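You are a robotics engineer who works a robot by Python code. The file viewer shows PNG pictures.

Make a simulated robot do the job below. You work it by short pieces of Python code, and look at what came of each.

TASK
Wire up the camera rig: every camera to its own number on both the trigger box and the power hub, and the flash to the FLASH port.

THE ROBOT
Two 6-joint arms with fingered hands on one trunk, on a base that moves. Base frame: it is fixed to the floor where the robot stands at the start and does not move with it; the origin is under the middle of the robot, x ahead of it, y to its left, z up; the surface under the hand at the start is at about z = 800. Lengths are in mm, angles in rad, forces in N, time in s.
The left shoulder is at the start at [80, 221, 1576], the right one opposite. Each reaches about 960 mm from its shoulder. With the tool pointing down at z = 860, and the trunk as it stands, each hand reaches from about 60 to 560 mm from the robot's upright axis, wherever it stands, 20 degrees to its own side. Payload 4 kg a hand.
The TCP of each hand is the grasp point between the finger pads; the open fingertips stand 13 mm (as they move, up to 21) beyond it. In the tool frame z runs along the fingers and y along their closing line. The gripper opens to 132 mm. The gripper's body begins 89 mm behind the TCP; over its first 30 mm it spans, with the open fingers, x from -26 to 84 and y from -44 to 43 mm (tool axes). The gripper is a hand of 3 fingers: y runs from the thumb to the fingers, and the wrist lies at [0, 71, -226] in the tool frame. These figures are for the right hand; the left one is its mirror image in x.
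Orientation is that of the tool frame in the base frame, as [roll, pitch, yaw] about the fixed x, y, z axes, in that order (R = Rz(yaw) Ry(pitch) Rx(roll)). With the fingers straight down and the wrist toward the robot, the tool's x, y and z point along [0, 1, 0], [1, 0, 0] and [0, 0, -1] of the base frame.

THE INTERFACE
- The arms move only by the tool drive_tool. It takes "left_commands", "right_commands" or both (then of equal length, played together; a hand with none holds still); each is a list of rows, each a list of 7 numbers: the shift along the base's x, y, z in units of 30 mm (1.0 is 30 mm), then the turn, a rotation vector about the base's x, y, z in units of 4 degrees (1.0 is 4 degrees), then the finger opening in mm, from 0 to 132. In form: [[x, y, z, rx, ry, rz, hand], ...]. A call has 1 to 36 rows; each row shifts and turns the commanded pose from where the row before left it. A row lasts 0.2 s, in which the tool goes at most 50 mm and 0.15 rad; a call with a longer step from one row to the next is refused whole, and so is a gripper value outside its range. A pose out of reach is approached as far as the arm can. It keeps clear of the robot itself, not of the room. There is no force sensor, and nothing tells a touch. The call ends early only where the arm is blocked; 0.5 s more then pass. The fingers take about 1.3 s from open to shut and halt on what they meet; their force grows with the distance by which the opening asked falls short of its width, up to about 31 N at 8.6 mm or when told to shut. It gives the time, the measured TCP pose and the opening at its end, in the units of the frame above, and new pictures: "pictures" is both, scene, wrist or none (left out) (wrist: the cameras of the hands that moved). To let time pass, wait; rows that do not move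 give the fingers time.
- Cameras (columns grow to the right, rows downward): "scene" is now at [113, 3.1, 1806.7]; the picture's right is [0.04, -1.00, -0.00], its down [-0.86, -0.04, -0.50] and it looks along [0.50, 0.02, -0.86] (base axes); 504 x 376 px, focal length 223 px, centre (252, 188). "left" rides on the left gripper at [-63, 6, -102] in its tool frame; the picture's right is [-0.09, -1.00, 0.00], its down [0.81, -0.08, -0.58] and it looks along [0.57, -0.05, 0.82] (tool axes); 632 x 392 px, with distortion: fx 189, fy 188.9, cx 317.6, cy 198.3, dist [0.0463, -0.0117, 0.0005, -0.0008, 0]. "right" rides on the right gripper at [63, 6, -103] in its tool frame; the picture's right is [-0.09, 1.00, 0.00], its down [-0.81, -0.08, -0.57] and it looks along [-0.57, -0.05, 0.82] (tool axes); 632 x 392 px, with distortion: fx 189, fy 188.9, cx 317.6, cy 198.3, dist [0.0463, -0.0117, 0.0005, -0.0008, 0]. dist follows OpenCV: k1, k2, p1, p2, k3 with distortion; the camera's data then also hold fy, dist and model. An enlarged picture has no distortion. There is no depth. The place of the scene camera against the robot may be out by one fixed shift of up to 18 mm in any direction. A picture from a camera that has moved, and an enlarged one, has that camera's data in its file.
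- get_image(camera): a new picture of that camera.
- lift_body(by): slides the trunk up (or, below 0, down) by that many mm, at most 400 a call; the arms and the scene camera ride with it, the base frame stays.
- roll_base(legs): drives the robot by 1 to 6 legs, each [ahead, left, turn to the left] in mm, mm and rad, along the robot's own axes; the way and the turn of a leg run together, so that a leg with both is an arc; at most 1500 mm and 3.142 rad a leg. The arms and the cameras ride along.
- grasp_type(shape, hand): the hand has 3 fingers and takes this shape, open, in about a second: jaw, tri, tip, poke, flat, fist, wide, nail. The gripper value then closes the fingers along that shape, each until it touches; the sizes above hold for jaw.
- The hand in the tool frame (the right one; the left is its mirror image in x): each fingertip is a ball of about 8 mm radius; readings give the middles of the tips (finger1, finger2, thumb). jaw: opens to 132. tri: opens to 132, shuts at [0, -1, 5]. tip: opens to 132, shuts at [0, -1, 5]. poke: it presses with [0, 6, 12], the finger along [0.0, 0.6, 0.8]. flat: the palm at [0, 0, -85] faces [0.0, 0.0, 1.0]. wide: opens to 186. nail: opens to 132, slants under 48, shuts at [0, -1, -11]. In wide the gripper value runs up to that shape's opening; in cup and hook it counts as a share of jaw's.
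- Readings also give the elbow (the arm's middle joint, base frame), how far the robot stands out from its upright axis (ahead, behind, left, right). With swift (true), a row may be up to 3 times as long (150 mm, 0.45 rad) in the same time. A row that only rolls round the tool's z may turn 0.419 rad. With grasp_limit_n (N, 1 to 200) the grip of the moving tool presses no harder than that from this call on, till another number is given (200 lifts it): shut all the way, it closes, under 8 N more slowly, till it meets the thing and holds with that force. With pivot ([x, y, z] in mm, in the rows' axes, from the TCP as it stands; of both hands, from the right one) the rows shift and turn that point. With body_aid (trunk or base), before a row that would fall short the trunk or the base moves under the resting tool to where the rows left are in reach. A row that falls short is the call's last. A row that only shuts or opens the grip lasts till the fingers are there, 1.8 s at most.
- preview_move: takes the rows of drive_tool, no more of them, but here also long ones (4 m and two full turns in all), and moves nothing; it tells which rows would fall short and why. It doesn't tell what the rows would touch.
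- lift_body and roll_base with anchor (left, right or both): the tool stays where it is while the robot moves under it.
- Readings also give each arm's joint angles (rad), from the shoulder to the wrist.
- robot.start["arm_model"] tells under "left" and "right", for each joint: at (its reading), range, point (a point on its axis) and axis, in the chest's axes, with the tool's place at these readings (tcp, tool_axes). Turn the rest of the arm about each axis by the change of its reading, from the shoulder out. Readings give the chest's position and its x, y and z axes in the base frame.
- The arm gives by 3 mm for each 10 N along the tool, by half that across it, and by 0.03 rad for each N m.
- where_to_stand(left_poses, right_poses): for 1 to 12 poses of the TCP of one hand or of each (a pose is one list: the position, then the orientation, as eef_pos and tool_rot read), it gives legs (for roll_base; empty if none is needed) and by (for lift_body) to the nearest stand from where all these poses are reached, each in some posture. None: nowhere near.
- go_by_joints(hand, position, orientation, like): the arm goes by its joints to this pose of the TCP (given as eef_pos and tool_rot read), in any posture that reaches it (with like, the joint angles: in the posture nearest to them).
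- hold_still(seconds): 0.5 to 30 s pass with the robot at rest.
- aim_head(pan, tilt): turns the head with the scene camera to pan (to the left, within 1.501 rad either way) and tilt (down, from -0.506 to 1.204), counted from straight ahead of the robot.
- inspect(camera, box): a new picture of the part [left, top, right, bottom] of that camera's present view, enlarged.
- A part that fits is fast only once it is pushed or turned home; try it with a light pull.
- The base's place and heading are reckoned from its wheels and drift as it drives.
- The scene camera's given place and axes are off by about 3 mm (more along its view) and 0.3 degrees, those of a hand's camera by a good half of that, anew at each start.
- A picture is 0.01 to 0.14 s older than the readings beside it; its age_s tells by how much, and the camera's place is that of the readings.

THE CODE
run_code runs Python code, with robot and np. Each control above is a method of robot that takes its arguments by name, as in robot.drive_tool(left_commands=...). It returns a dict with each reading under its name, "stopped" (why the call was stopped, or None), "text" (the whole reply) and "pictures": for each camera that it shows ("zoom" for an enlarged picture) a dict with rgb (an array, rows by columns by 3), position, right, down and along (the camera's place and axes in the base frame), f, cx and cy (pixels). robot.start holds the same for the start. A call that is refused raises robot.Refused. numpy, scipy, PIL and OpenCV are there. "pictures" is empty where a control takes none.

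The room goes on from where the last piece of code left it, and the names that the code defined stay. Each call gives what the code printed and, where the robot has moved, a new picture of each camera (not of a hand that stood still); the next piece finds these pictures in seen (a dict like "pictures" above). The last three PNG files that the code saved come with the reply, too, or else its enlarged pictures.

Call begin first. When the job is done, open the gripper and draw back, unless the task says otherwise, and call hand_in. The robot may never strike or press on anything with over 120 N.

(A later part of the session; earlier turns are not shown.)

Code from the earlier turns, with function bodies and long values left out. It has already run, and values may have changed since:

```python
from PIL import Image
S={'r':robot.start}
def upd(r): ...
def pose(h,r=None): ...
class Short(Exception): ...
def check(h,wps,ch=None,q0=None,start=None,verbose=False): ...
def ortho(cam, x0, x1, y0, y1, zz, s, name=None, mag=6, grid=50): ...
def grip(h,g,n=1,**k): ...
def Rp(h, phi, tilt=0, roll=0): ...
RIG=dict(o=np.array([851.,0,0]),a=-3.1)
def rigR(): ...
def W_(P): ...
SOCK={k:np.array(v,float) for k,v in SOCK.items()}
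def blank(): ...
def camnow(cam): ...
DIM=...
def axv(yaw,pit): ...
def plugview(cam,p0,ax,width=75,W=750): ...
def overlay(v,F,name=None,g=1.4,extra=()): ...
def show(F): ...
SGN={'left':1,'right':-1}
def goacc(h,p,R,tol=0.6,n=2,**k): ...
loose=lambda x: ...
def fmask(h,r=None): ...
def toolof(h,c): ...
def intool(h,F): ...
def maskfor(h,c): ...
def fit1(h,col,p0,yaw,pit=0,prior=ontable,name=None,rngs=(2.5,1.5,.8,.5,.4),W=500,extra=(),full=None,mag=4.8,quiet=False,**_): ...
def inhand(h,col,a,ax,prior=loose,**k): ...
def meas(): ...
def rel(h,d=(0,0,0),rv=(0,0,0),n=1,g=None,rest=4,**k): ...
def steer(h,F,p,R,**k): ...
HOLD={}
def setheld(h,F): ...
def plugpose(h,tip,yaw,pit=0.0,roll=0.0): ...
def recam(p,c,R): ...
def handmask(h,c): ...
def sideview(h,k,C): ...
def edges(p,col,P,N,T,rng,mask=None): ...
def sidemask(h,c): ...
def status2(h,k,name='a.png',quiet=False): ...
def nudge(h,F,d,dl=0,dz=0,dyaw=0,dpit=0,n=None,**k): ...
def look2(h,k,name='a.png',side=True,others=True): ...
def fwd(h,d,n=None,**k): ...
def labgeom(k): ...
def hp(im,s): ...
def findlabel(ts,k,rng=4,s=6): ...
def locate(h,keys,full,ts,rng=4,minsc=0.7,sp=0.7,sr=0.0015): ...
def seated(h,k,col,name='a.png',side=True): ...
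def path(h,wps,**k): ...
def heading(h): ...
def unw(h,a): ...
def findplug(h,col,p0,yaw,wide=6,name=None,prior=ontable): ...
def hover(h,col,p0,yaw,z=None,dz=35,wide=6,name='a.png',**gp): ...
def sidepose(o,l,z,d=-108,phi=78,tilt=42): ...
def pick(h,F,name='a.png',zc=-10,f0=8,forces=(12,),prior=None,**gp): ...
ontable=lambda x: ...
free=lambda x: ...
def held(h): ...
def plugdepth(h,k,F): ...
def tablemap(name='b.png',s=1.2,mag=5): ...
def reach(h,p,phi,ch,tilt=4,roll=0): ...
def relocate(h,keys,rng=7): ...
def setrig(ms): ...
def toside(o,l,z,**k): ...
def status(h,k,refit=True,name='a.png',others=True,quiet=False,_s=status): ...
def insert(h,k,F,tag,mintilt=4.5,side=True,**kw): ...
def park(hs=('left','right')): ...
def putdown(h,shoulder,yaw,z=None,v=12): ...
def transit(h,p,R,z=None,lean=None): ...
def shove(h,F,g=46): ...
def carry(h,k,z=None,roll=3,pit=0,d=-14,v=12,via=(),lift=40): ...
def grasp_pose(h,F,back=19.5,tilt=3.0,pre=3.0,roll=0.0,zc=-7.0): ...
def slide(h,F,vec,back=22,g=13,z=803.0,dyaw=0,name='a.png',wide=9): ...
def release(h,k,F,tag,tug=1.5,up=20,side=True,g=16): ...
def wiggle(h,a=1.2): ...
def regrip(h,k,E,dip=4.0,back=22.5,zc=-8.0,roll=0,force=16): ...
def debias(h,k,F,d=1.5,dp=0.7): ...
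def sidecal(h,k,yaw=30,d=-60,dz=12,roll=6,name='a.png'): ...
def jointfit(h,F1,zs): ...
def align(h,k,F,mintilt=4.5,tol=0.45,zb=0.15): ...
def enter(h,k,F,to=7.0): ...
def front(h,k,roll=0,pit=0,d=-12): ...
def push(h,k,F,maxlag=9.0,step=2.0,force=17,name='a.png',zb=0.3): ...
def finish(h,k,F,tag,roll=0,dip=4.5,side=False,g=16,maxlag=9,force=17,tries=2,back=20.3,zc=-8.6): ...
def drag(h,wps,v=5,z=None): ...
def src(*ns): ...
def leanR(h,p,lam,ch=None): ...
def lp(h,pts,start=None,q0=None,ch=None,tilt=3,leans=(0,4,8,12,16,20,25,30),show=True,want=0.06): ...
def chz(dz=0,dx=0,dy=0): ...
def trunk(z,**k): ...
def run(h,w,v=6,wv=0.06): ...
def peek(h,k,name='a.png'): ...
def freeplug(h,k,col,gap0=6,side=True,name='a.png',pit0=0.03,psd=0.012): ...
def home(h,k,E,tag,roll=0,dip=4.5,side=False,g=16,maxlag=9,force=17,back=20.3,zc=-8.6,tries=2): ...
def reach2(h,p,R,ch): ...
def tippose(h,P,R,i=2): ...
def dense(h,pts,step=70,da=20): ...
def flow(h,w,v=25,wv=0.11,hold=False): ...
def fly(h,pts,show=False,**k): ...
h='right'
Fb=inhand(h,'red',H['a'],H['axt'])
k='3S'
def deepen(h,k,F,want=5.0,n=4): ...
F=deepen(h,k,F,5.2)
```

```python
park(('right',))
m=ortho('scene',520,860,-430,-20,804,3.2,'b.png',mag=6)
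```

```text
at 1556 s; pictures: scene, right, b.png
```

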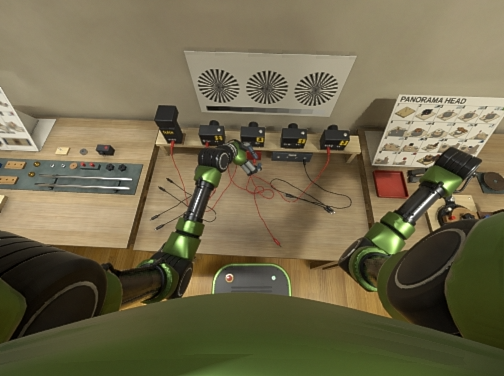

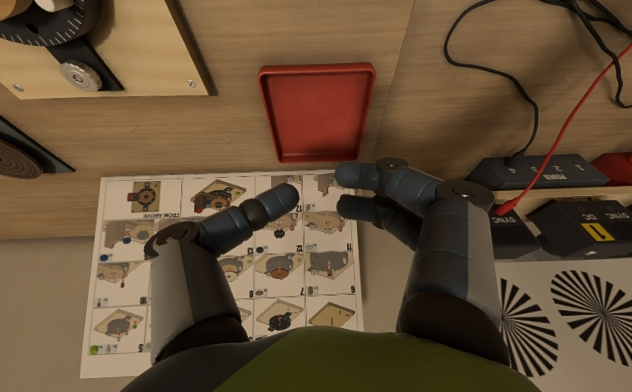

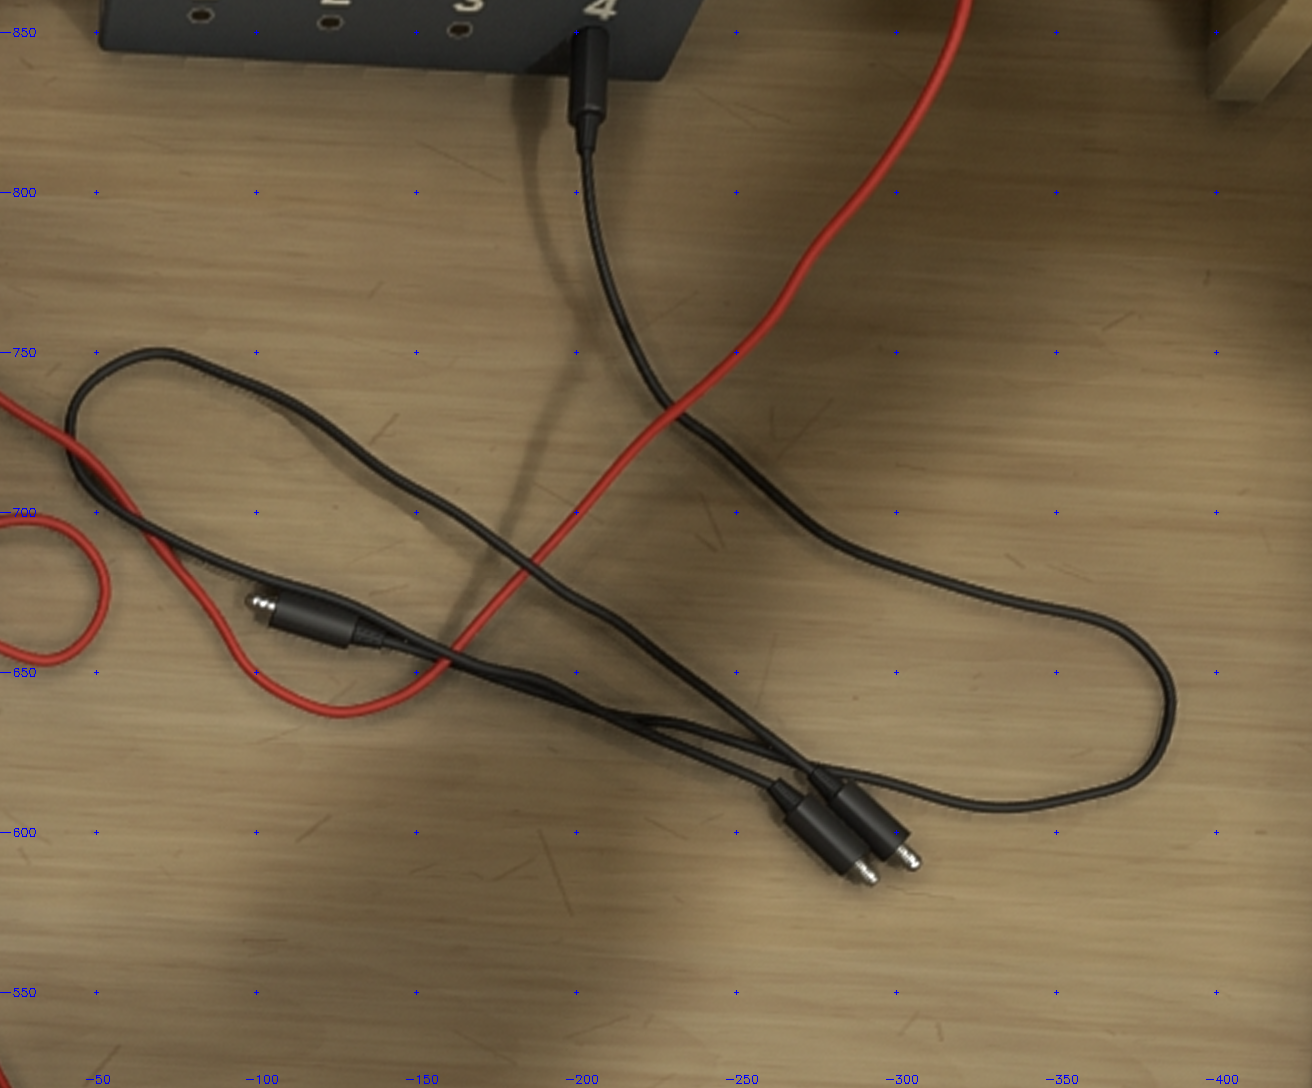

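```python
h='right'; trunk(1520)
upd(robot.grasp_type(shape='jaw',hand=h)); grip(h,80,6)
Rl=Rp(h,-45,0,16); p,R=tippose(h,(572,-315,845),Rl); print(p)
fly(h,[(p[0],p[1]-30,900,-42)],show=True); path(h,[(p,R)]); rel(h)
Fa=findplug(h,'black',[590,-290],-135,6); Fb=findplug(h,'black',[596,-304],-132,6)
m=ortho(h,560,650,-340,-240,806,8,'b.png',mag=4,grid=10)
```

```text
chest [205.8, 45.2, 1517.7]
[ 604.91 -282.09  862.61]
lean/marg/elbow 0/0.51/e1.7 0/0.41/e1.7 0/0.31/e1.7 0/0.20/e1.7 0/0.09/e1.7
black shoulder [ 588.82 -294.04  805.83] yaw -134.1 pit -0.1 n 188/302 sd [0.04 0.03 0.09] {0: (29, -0.16), 1: (14, 0.02), 2: (74, -0.0), 3: (14, -0.08), 4: (14, 0.2), 5: (20, 0.07), 6: (23, 0.13)}
black shoulder [ 593.69 -306.65  805.85] yaw -132.8 pit -0.0 n 243/304 sd [0.04 0.04 0.09] {0: (38, 0.0), 1: (84, 0.05), 2: (38, 0.13), 3: (11, -0.09), 4: (30, -0.02), 5: (12, -0.02), 6: (30, -0.02)}
at 1568 s; pictures: scene, right, left, b.png
```

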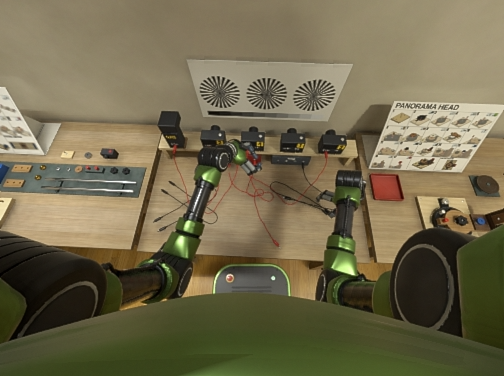

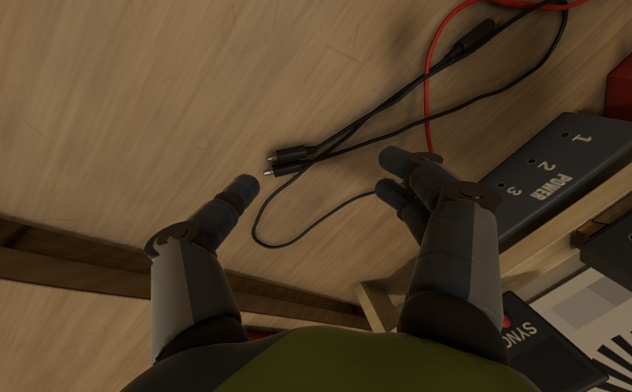

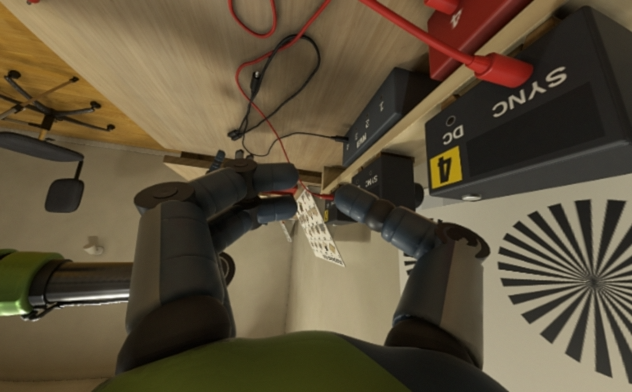

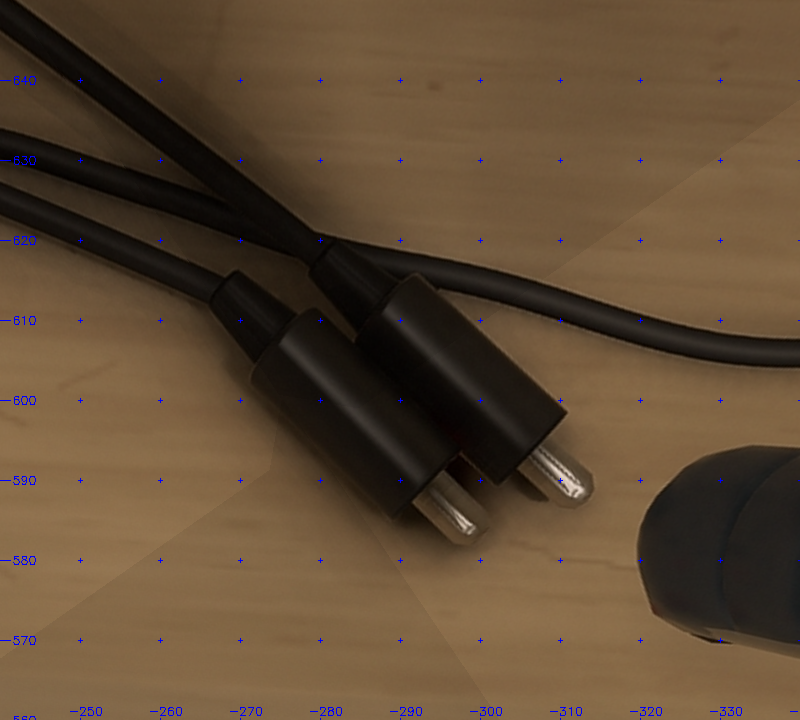

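```python
ax=axv(np.radians(-133.5),0); lat=np.array([ax[1],-ax[0],0])   # lat: toward the nearer plug
c0=np.array([591.3,-300.4,810.0]); print(lat)
way=[c0+26*ax+[0,0,20],c0+26*ax,c0+4*ax,c0-10*ax+1*lat,c0-13*ax+14*lat,c0-17*ax+38*lat,c0-17*ax+33*lat,c0-17*ax+33*lat+[0,0,30]]
p,R=toolof(h,camnow(h)); w=[tippose(h,P,Rl) for P in way]; print(check(h,w))
path(h,w[:4],v=5); rel(h); m1=ortho(h,540,650,-350,-230,806,5,None,mag=3,grid=10)
path(h,w[4:],v=5); rel(h); m2=ortho(h,540,650,-350,-230,806,5,None,mag=3,grid=10)
Image.fromarray(np.hstack([m1['rgb'],m2['rgb']])).save('b.png')
```

```text
[-0.73  0.69  0.  ]
{'q': array([ 0.15, -0.1 ,  0.  ,  1.64, -0.34, -1.79, -0.97]), 'marg': np.float64(0.216), 'err': np.float64(0.0), 'minw': np.float64(1.65)}
at 1582 s; pictures: scene, right, b.png
```

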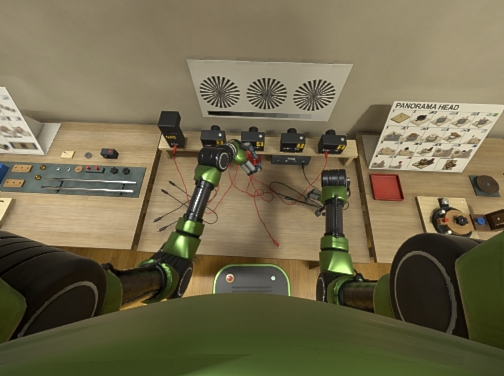

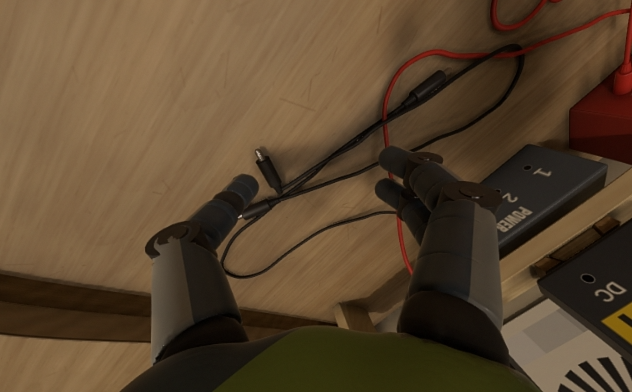

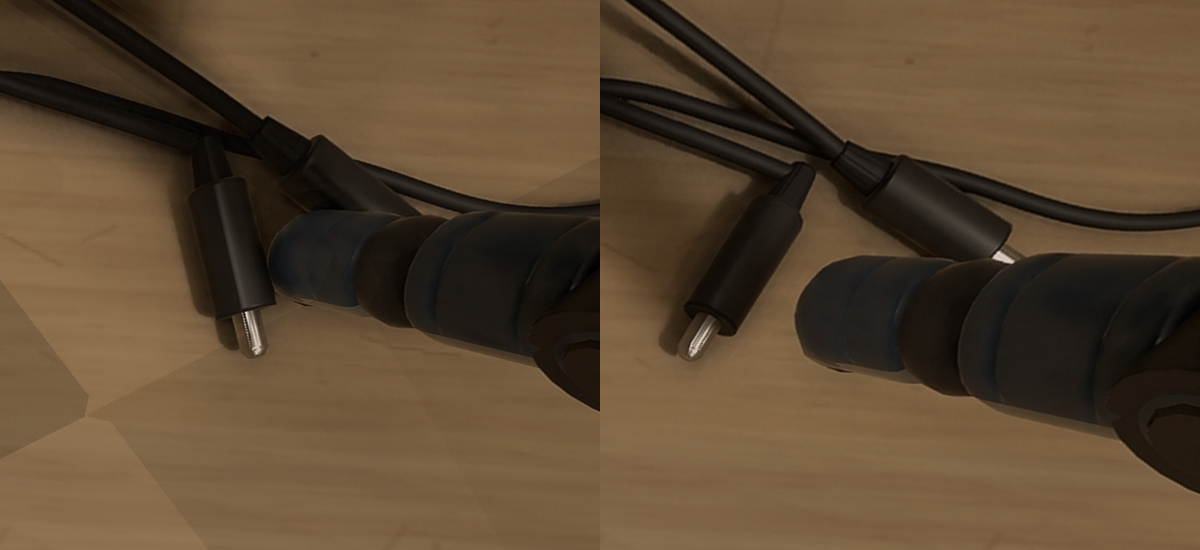

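```python
path(h,[(pose(h)[0]+[0,0,35],pose(h)[1])])
upd(robot.grasp_type(shape='nail',hand=h)); grip(h,22,6)
fly(h,[(600,-265,880,-110),(598,-259,860,-190),(598,-259,835,-210)],show=True)
F=findplug(h,'black',[586,-252],-212,9,'a.png')
F['yaw']=unw(h,F['yaw']); print(F['yaw'])
F=slide(h,F,[-38,-2],back=14,z=802.5,dyaw=30)
```

```text
lean/marg/elbow 16/0.09/e1.8 20/0.09/e1.8 25/0.14/e1.8 25/0.15/e1.8 20/0.10/e1.7 12/0.07/e1.7 0/0.07/e1.5 0/0.16/e1.6 0/0.38/e1.6
black shoulder [ 587.05 -254.54  805.77] yaw -212.0 pit -0.0 n 194/218 sd [0.05 0.04 0.09] {0: (40, -0.04), 1: (50, 0.02), 2: (58, -0.07), 3: (7, -0.07), 4: (0, -0.27), 5: (15, -0.1), 6: (24, 0.07)}
-212.0064947512152
black shoulder [ 557.89 -269.06  805.8 ] yaw -161.9 pit -0.0 n 54/240 sd [0.1  0.17 0.1 ] {0: (10, 0.08), 2: (28, -0.0), 5: (3, 0.12), 6: (13, 0.01)}
at 1606 s; pictures: scene, right, a.png
```

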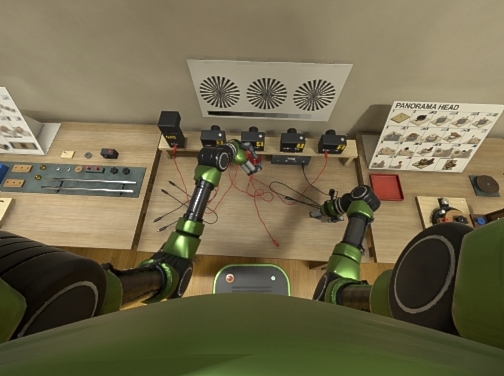

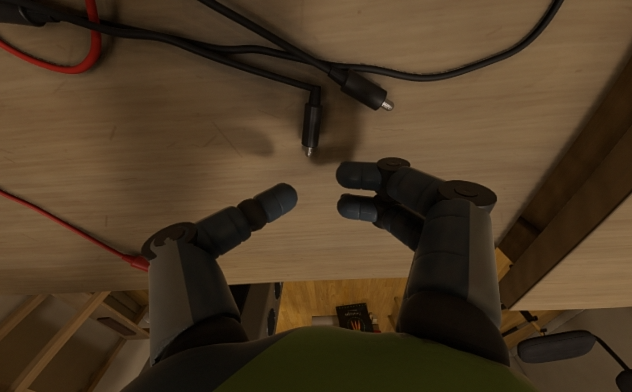

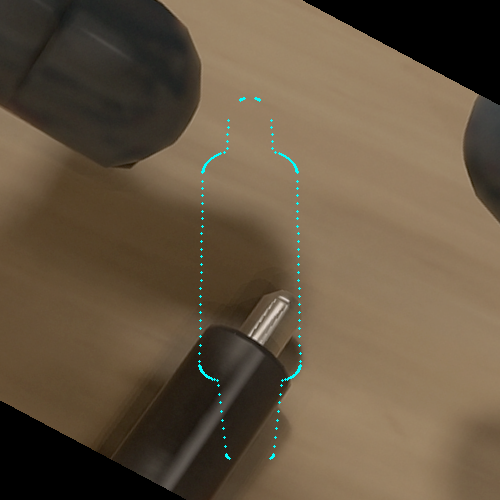

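```python
fly(h,[(585,-264,865,-150),(590,-264,865,-60),(591,-264,835,-10)],show=True)
F=findplug(h,'black',[579,-262],-190,9,'a.png')
def pickrev(h,F,back=13,zc=-10,f0=7,name='a.png'):
    col=F['col']
    def gp(F,zc):
        R=Rp(h,F['yaw']+180,0); mid=F['p']-back*axv(F['x'][3],0); return mid-R@np.array([0,-0.5,zc]),R
    p,R=gp(F,-7); steer(h,F,p+[0,0,14],R,n=3); F=fit1(h,col,F['p'],F['yaw'],prior=ontable,quiet=True)
    p,R=gp(F,-7); steer(h,F,p+[0,0,5],R,n=2); F=fit1(h,col,F['p'],F['yaw'],prior=ontable,quiet=True); print('above',F['a'],F['p'],F['n']); assert F['n']>90
    p,R=gp(F,zc); steer(h,F,p,R,n=3); F=fit1(h,col,F['p'],F['yaw'],prior=free,quiet=True,name=name); print('down',F['a'],F['n'])
    grip(h,0,1,grasp_limit_n=f0); grip(h,0,4); gaps=[S['r'][h+'_finger_gap']]; rel(h,[0,0,11],n=3); gaps+=[S['r'][h+'_finger_gap']]; print(gaps); held(h)
grip(h,19,2); pickrev(h,F)
```

```text
lean/marg/elbow 4/0.10/e1.6 12/0.07/e1.7 20/0.12/e1.7 20/0.10/e1.7 20/0.11/e1.7 16/0.09/e1.7 8/0.06/e1.6 0/0.11/e1.6 0/0.21/e1.6 0/0.40/e1.6
black shoulder [ 578.01 -261.99  805.74] yaw -194.8 pit 0.1 n 137/214 sd [0.06 0.03 0.1 ] {0: (32, -0.12), 1: (56, -0.02), 2: (17, -0.17), 3: (9, 0.13), 4: (9, 0.15), 5: (7, 0.03), 6: (7, -0.15)}
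above [12.65  0.31 -0.74] [ 579.56 -262.06  805.68] 163
down [12.22  0.09 -6.87] 156
[10.5, 9.6]
at 1624 s; pictures: scene, right, a.png
```

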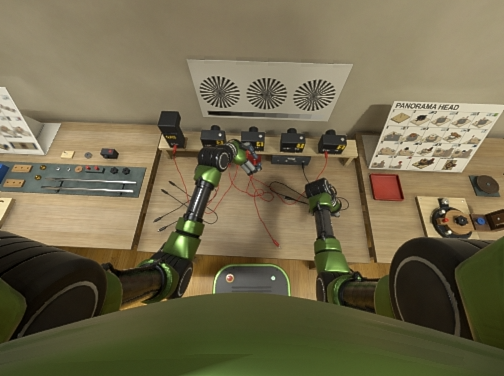

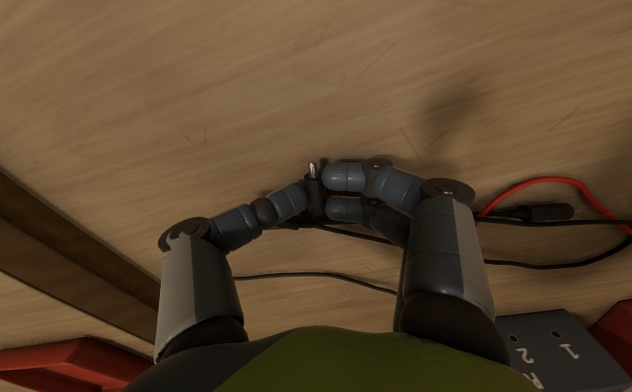

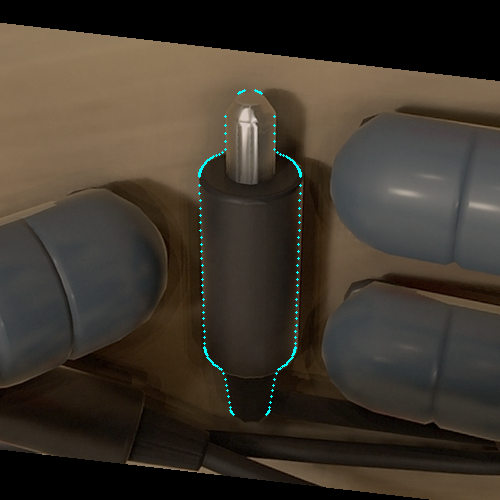

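```python
fly(h,[(565,-258,811,15,0),(535,-250,810,45,0)],v=6,wv=0.06,hold=True)
def laydown(h,up=33):
    p,R=pose(h); rel(h,[0,0,800.5-p[2]],n=3); grip(h,14,3); grip(h,22,2); rel(h,[0,0,up],n=3)
laydown(h)
fly(h,[(535,-250,850,-20),(535,-250,850,-90),(533,-252,835,-133)],show=True)
F=findplug(h,'black',[526,-259],-135,12,'a.png')
```

```text
gaps [8.9] 8.8 [ 535.6 -250.8  811. ]
lean/marg/elbow 0/0.74/e1.8 0/0.75/e1.8 0/0.54/e1.8 0/0.34/e1.7 0/0.16/e1.7 4/0.07/e1.7 12/0.09/e1.8 16/0.10/e1.8 16/0.10/e1.8 16/0.11/e1.7 12/0.09/e1.7
black shoulder [ 529.04 -259.03  805.85] yaw -137.0 pit 0.0 n 202/238 sd [0.03 0.05 0.09] {0: (46, -0.02), 1: (56, 0.04), 2: (62, 0.0), 3: (10, -0.09), 4: (0, -0.25), 5: (13, -0.02), 6: (15, 0.19)}
at 1645 s; pictures: scene, right, a.png
```

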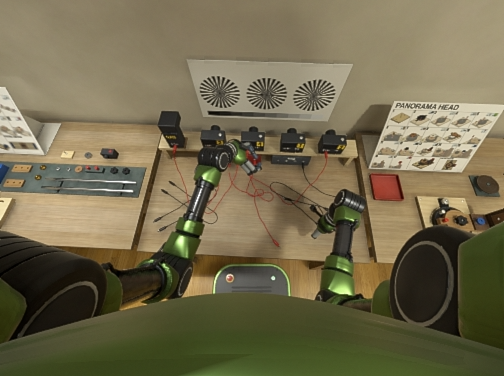

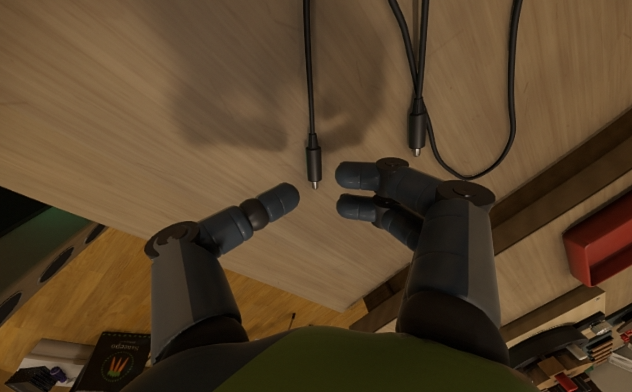

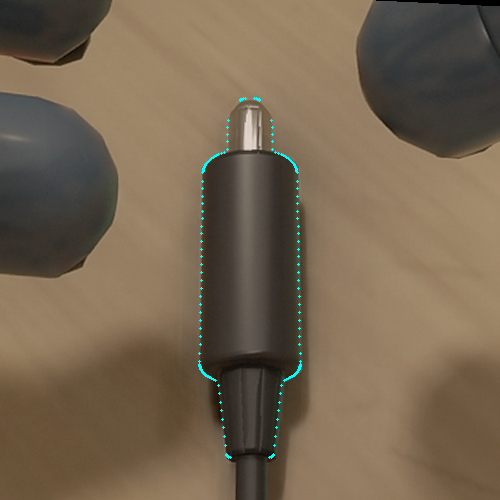

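```python
k='P3'
F=pick(h,F,tilt=4)
fly(h,[(560,-225,822,-115),(615,-165,832,-85),(680,-120,834,-50),(745,-135,830,-15),(775,-160,824,0)],v=8,wv=0.07,hold=True,show=True)
trunk(1485,anchor='right')
def monocal(h,k,d=0.7,dp=0.4,roll=3,dist=-35,name='a.png'):
    p,R=plugpose(h,W_(SOCK[k]+[dist,0,4]),RIG['a'],0,roll); path(h,[(p,R)],v=8,w=0.07); rel(h); held(h)
    H=HOLD[h]; Fm=inhand(h,H['col'],H['a'],H['axt']); setheld(h,Fm)
    F=status(h,k,refit=True,name=name); print('n',F['n'],F['a']); F=debias(h,k,F,d=d,dp=dp); setheld(h,F); print('hold',F['a'],'dip %.1f'%np.degrees(np.arcsin(F['axt'][2]))); return F
F=monocal(h,k,dist=-45)
```

```text
above [-20.47  -1.4    0.15] [ 530.06 -257.62  805.96] 157
down [-19.24  -1.29  -6.58] 150 zmid -8.1
gaps [7.7, 7.7, 7.2]
  in tool [-19.42  -2.24  -6.66] yaw -5.3 dip 2.8 tip [-28.37  -3.08  -6.21] n 91 | world [ 528.55 -257.59  814.54] -138.8 1.1
  zmid -7.6
lean/marg/elbow 16/0.06/e1.6 12/0.07/e1.6 16/0.12/e1.5 12/0.09/e1.4 4/0.07/e1.2 0/0.14/e1.0 0/0.28/e1.0 0/0.48/e0.9
gaps [7.1, 7.1] 7.1 [ 774.  -161.9  824.3]
chest [206.9, 46.6, 1485.5]
  in tool [-21.19  -2.31  -4.38] yaw -5.0 dip -0.3 tip [-30.15  -3.1   -4.44] n 99 | world [ 789.62 -163.24  821.18] -3.9 3.4
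P3 [-42.8    1.05   0.47] y-0.3 p3.6 6
n 97 [-21.18  -2.31  -4.38]
debiased [-42.32   1.07   0.02]
hold [-21.63  -2.35  -3.85] dip -0.8
at 1669 s; pictures: scene, right, left, a.png
```

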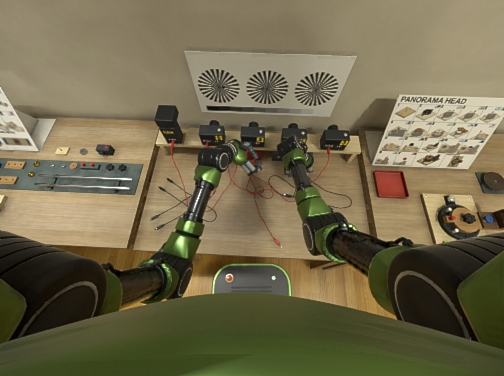

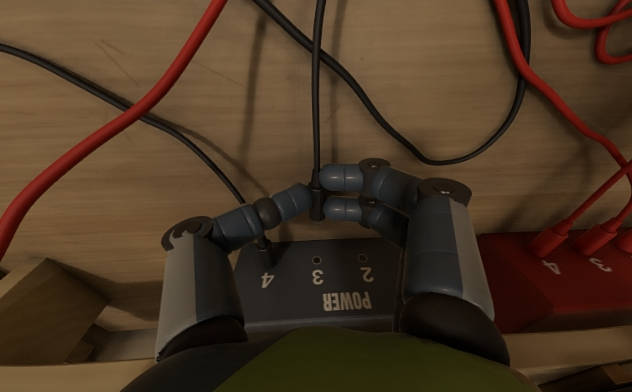

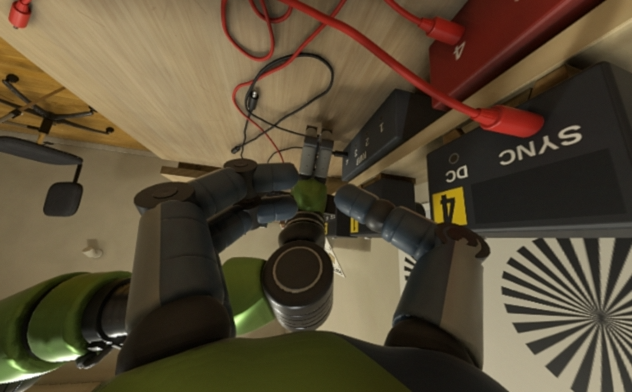

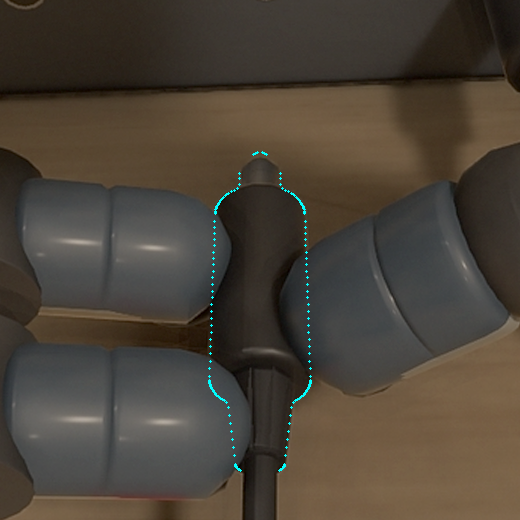

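```python
path('left',[(pose('left')[0]+[0,25,0],pose('left')[1])]); rel('left')
F=sidecal(h,k,yaw=25,d=-50,dz=8)
```

```text
in tool [-19.32  -2.24  -6.61] yaw -5.5 dip 2.3 tip [-28.27  -3.1   -6.24] n 92 | world [ 783.92 -153.42  833.24] 21.4 -3.0
  depth corr [1.77 1.33 0.6 ]
P3 tip(d,l,z) [-49.69  15.62   8.3 ] yaw 25.1 pit -3.3 n 92 side 134 | mono [-50.7   15.     9.62] -3.0 | slip [-1.16 -0.11  1.24] rings P3 P2 P1 p3 p2 p1 5
hold [-20.49  -2.35  -5.37] dip 2.6
at 1674 s; pictures: scene, right, left, a.png
```

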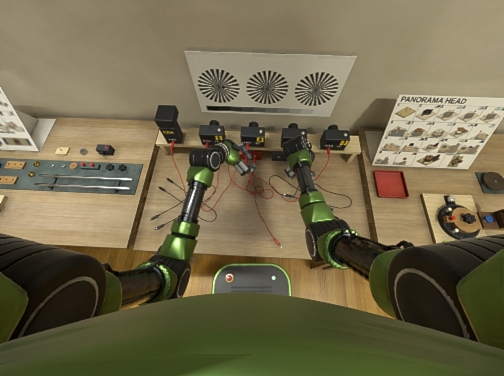

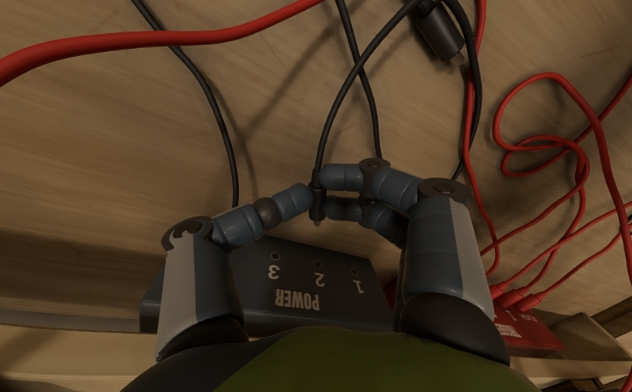

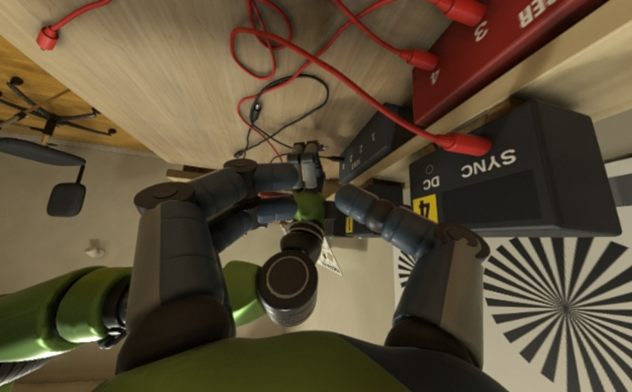

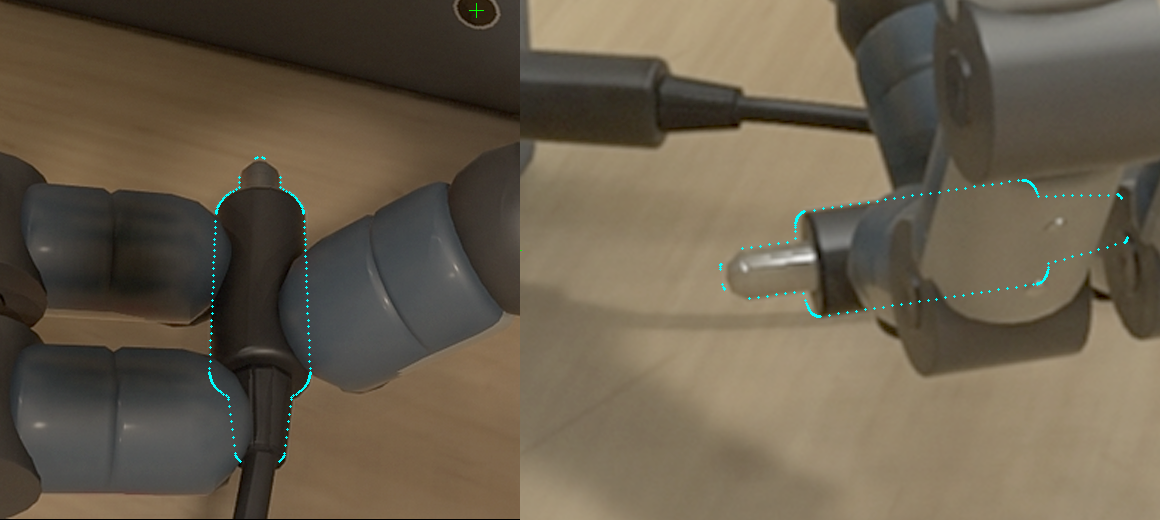

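```python
def enter2(h,k,F,to=5.5):
    try: return enter(h,k,F,to=to)
    except Short:
        F=S['F']
        if 'E' not in F or DIM[F['col']]['Lp']-F['E']['gap']<1.8: raise
        return F
F=front(h,k); F=align(h,k,F,mintilt=3.2); F=enter2(h,k,F,to=5.5); grip(h,0,2,grasp_limit_n=15); F=deepen(h,k,F,4.5,n=5)
```

```text
P3 [-10.56  -0.34   0.35] y0.3 p-0.0 5
dip 2.6, plug pitch 0.6
P3 [-1.41 -0.06  0.39] y-0.3 p0.5 4
P3 [ 1.2 -0.6  0.2] y-0.1 p0.4 2
not in? plug depth -0.0
Traceback (most recent call last):
  File "code192", line 7, in <module>
    F=front(h,k); F=align(h,k,F,mintilt=3.2); F=enter2(h,k,F,to=5.5); grip(h,0,2,grasp_limit_n=15); F=deepen(h,k,F,4.5,n=5)
                                                ~~~~~~^^^^^^^^^^^^^^
  File "code192", line 2, in enter2
    try: return enter(h,k,F,to=to)
                ~~~~~^^^^^^^^^^^^^
  File "code96", line 32, in enter
    if F['tip'][0]<0.8 or d1<0.3 or F['tip'][0]-d1>1.6: print('not in? plug depth %.1f'%d1); F['cmd']=2.3; S['F']=F; raise Short()
                                                                                                                     ^^^^^^^^^^^^^
Short
at 1681 s; pictures: scene, right, a.png
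```

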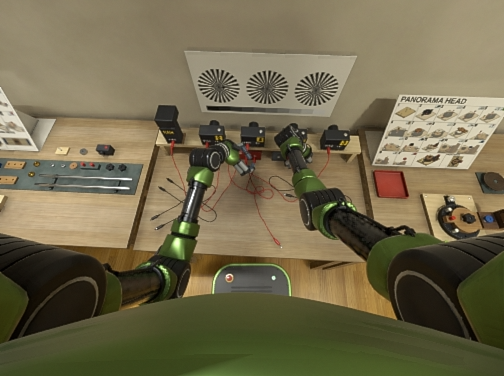

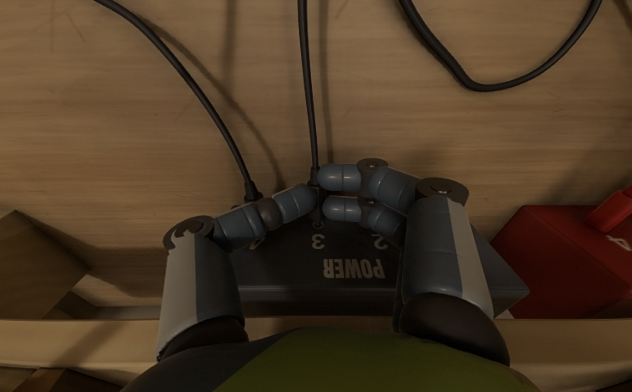

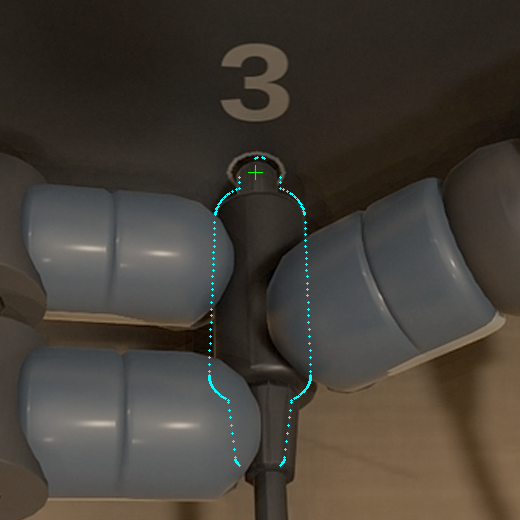

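```python
F=peek(h,k,None) if False else peek(h,k); im0=np.array(Image.open('a.png'))
rel(h,rigR()@[-2.5,0.3,1.1],n=2); F=peek(h,k); im1=np.array(Image.open('a.png'))
rel(h,rigR()@[2.5,0,0],n=2); F=peek(h,k); im2=np.array(Image.open('a.png'))
Image.fromarray(np.hstack([im0,im1,im2])).save('a.png')
```

```text
hand [ 1.2 -0.6  0.2] plug depth -0.0 yaw 1.8 pit 1.2 n 77 grip 5.9
hand [-0.58  0.18  0.86] plug depth -1.5 yaw 1.3 pit 0.9 n 71 grip 5.6
hand [1.3  0.16 0.92] plug depth -1.8 yaw 0.7 pit 0.3 n 30 grip 3.1
at 1683 s; pictures: scene, a.png
```

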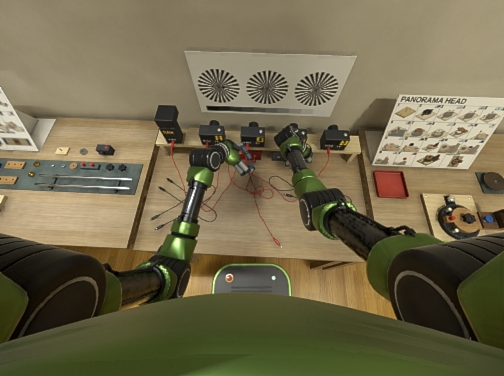

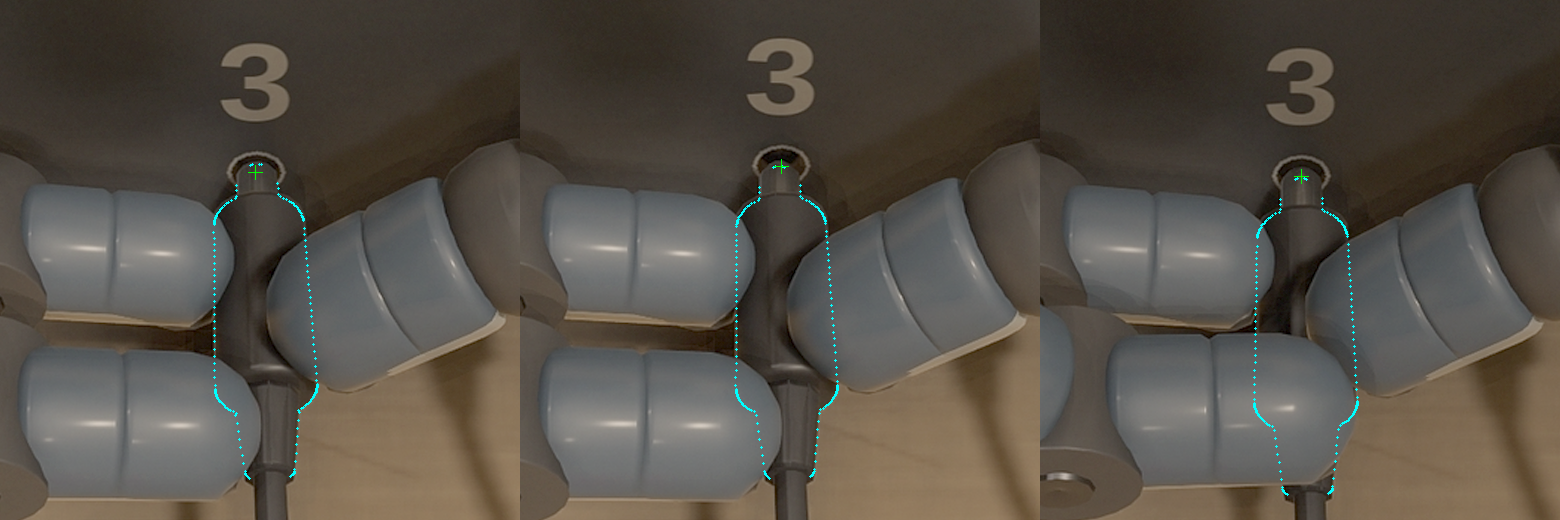

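```python
rel(h,rigR()@[-8,0,-4],n=3,rest=0); rel(h,rigR()@[-22,6,-9],n=5,rest=1); print(S['r'][h+'_finger_gap'],pose(h)[0])
grip(h,14,3); grip(h,22,2); rel(h,[-8,0,30],n=3)
p,R=pose(h); m=ortho(h,740,850,-220,-100,806,7,'b.png',mag=4,grid=10)
```

```text
2.8 [ 784.6 -157.7  803.4]
at 1691 s; pictures: scene, right, b.png
```

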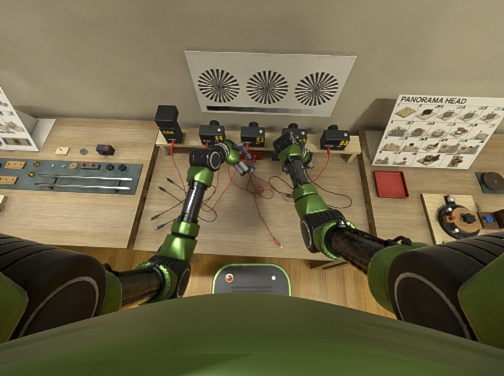

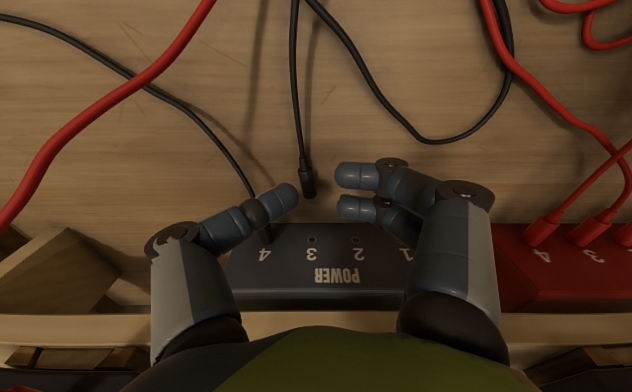

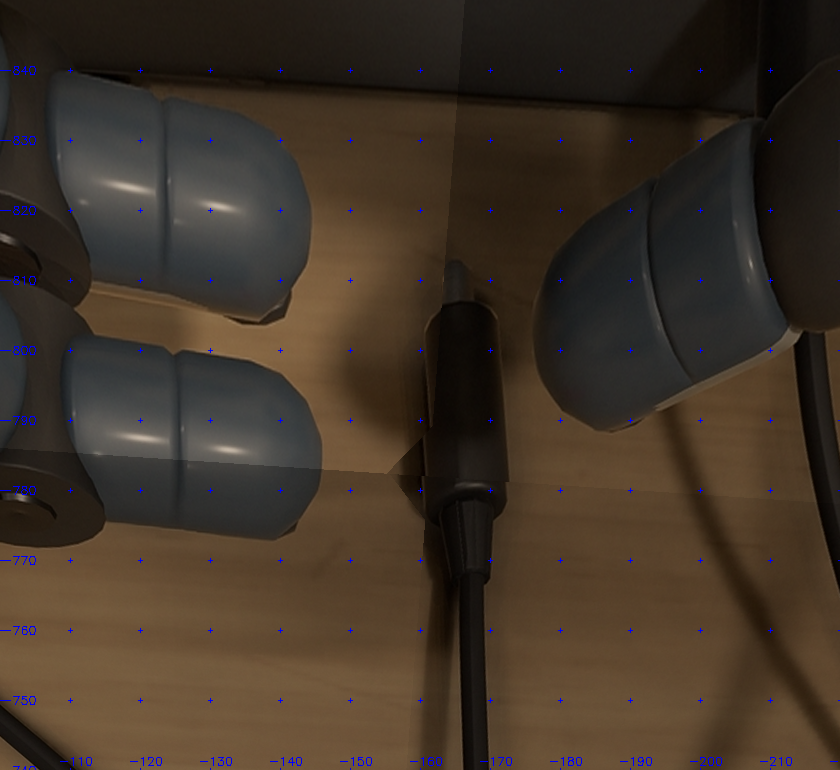

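```python
F=findplug(h,'black',[804,-166],1,6)
grip(h,19,2)
F=pick(h,F,tilt=4,roll=5); print(S['r'][h+'_fingertips'])
```

```text
black shoulder [ 803.56 -172.63  805.74] yaw 4.0 pit 0.0 n 156/198 sd [0.07 0.03 0.09] {0: (38, -0.13), 1: (25, -0.01), 2: (50, -0.07), 3: (7, -0.14), 4: (1, -0.22), 5: (16, -0.01), 6: (19, 0.05)}
above [-19.8   -2.79  -0.02] [ 804.89 -174.    804.57] 168
down [-19.55  -1.38  -4.45] 162 zmid -5.4
gaps [5.5, 5.0, 5.2]
  in tool [-19.42  -2.41  -3.3 ] yaw -3.9 dip 1.9 tip [-28.39  -3.03  -3.01] n 85 | world [ 803.34 -174.36  810.83] 3.2 1.7
  zmid -3.9
[[12.4, 8.2, -10.7], [-11.3, 10.6, -10.6], [-0.5, -11.4, -13.1]]
at 1705 s; pictures: scene, right, a.png
```

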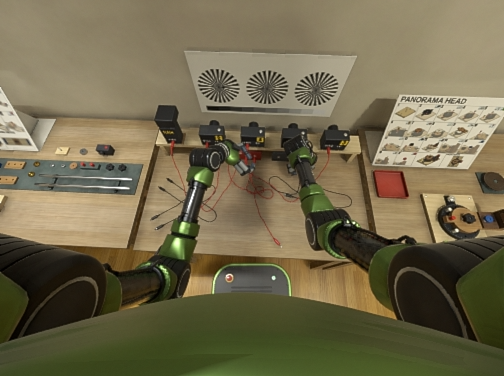

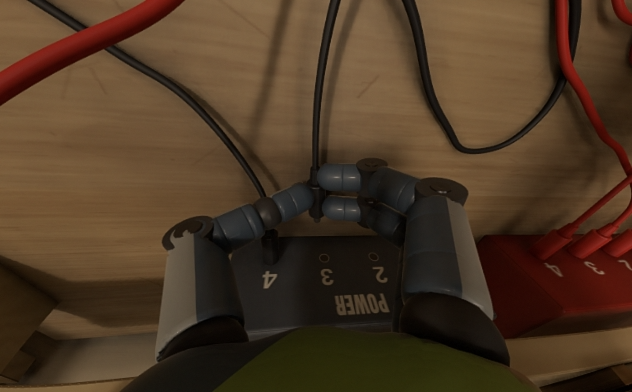

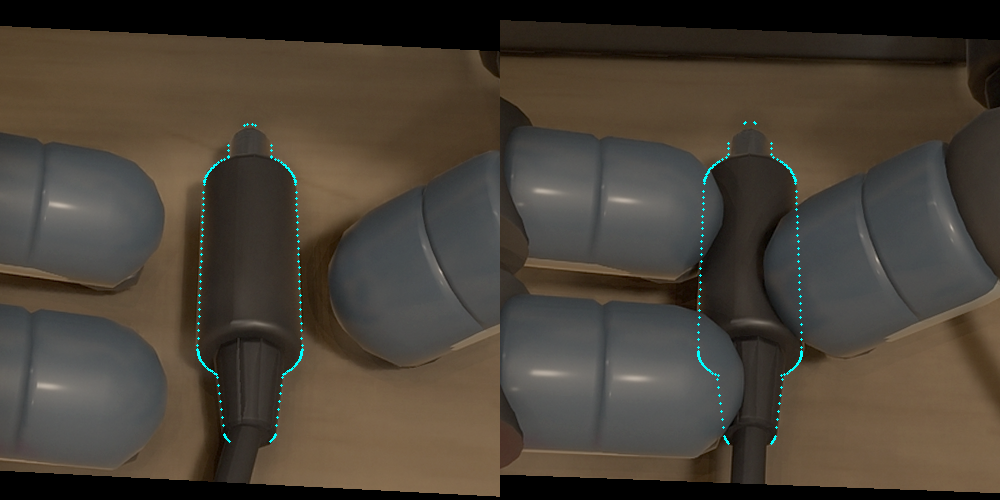

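```python
fly(h,[(778,-140,811,8)],v=5,hold=True); laydown(h,up=25)
F=findplug(h,'black',[797,-139],4,12)
grip(h,17,2)
for ro in (0,4,-4):
    p,R=grasp_pose(h,F,tilt=3,roll=ro); steer(h,F,p+[0,0,6],R,n=3); F=fit1(h,'black',F['p'],F['yaw'],prior=ontable,quiet=True)
    p,R=grasp_pose(h,F,tilt=3,roll=ro,zc=-11); steer(h,F,p,R,n=3); F=fit1(h,'black',F['p'],F['yaw'],prior=free,quiet=True,name='a.png')
    pp,RR=pose(h); print(ro,F['a'],F['n'],'zmid %.1f'%(F['a'][2]-F['axt'][2]*F['a'][0]/SGN[h]),pp,np.round([(pp+RR@t)[2] for t in S['r'][h+'_fingertips']],1))
rel(h,[0,0,15],n=2); F=fit1(h,'black',F['p'],F['yaw'],prior=ontable)
```

```text
gaps [5.2] 5.2 [ 777.5 -141.5  812.2]
black shoulder [ 794.47 -140.82  805.74] yaw 7.2 pit 0.0 n 143/198 sd [0.07 0.04 0.09] {0: (36, -0.04), 1: (17, -0.06), 2: (50, -0.01), 3: (4, 0.03), 5: (16, 0.01), 6: (20, 0.01)}
0 [-20.05  -0.82  -5.44] 171 zmid -6.7 [ 777.3 -145.4  797.4] [808.  809.3 810.6]
4 [-20.7   -1.76  -3.98] 172 zmid -5.2 [ 775.9 -141.5  798.8] [810.4 811.8 809. ]
-4 [-19.75  -1.88  -4.85] 170 zmid -6.1 [ 778.1 -144.   799. ] [808.4 809.9 811.9]
black shoulder [ 796.55 -141.22  805.21] yaw 7.5 pit -2.1 n 173/180 sd [0.17 0.03 0.16] {0: (48, -0.05), 1: (40, -0.07), 2: (45, -0.04), 3: (6, -0.02), 4: (0, -0.37), 5: (16, 0.02), 6: (18, 0.08)}
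at 1726 s; pictures: scene, right, a.png
```

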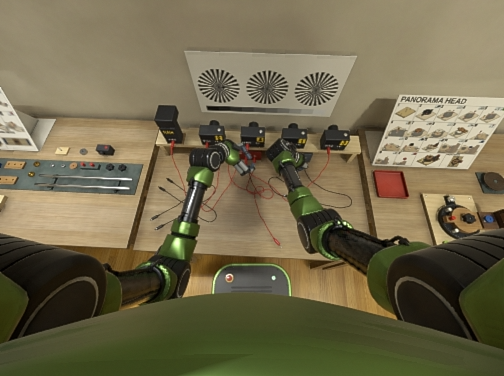

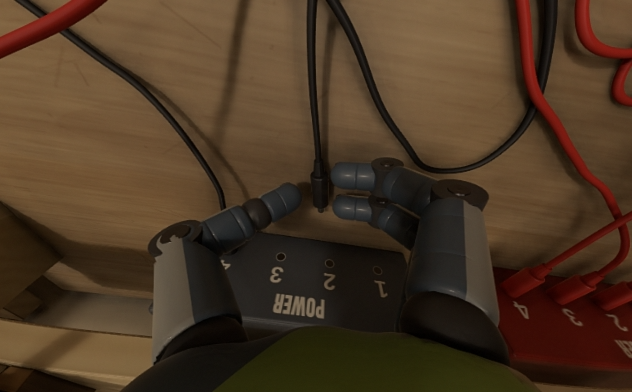

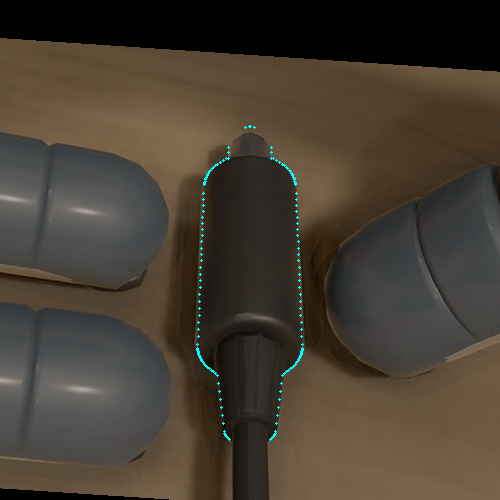

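```python
F=pick(h,F,tilt=4)
path('left',[(pose('left')[0]+[0,0,25],pose('left')[1])]); p,R=sidepose('left',SOCK[k][1]+275,905,phi=74); path('left',[(p+[0,0,85],R),(p,R)]); rel('left')
F=sidecal(h,k,yaw=25,d=-45,dz=6)
```

```text
above [-20.31  -1.69  -0.69] [ 797.48 -140.99  803.53] 174
down [-19.19  -0.22  -5.01] 169 zmid -6.4
gaps [7.4, 6.4, 6.6]
  in tool [-19.06  -1.35  -4.47] yaw -4.7 dip 1.2 tip [-28.02  -2.09  -4.28] n 92 | world [ 797.62 -141.39  811.57] 5.5 3.1
  zmid -4.9
  in tool [-17.13  -1.35  -6.57] yaw -5.2 dip 4.5 tip [-26.06  -2.16  -5.87] n 93 | world [ 787.31 -153.51  829.59] 21.1 -3.3
  depth corr [1.8  1.84 0.55]
P3 tip(d,l,z) [-44.83  15.56   4.74] yaw 24.6 pit -2.9 n 94 side 90 | mono [-45.89  14.93   6.04] -3.3 | slip [-1.19 -0.11  1.4 ] rings P3 P2 P1 p3 p2 p1 6
hold [-18.31  -1.46  -5.17] dip 4.0
at 1743 s; pictures: scene, right, left, a.png
```

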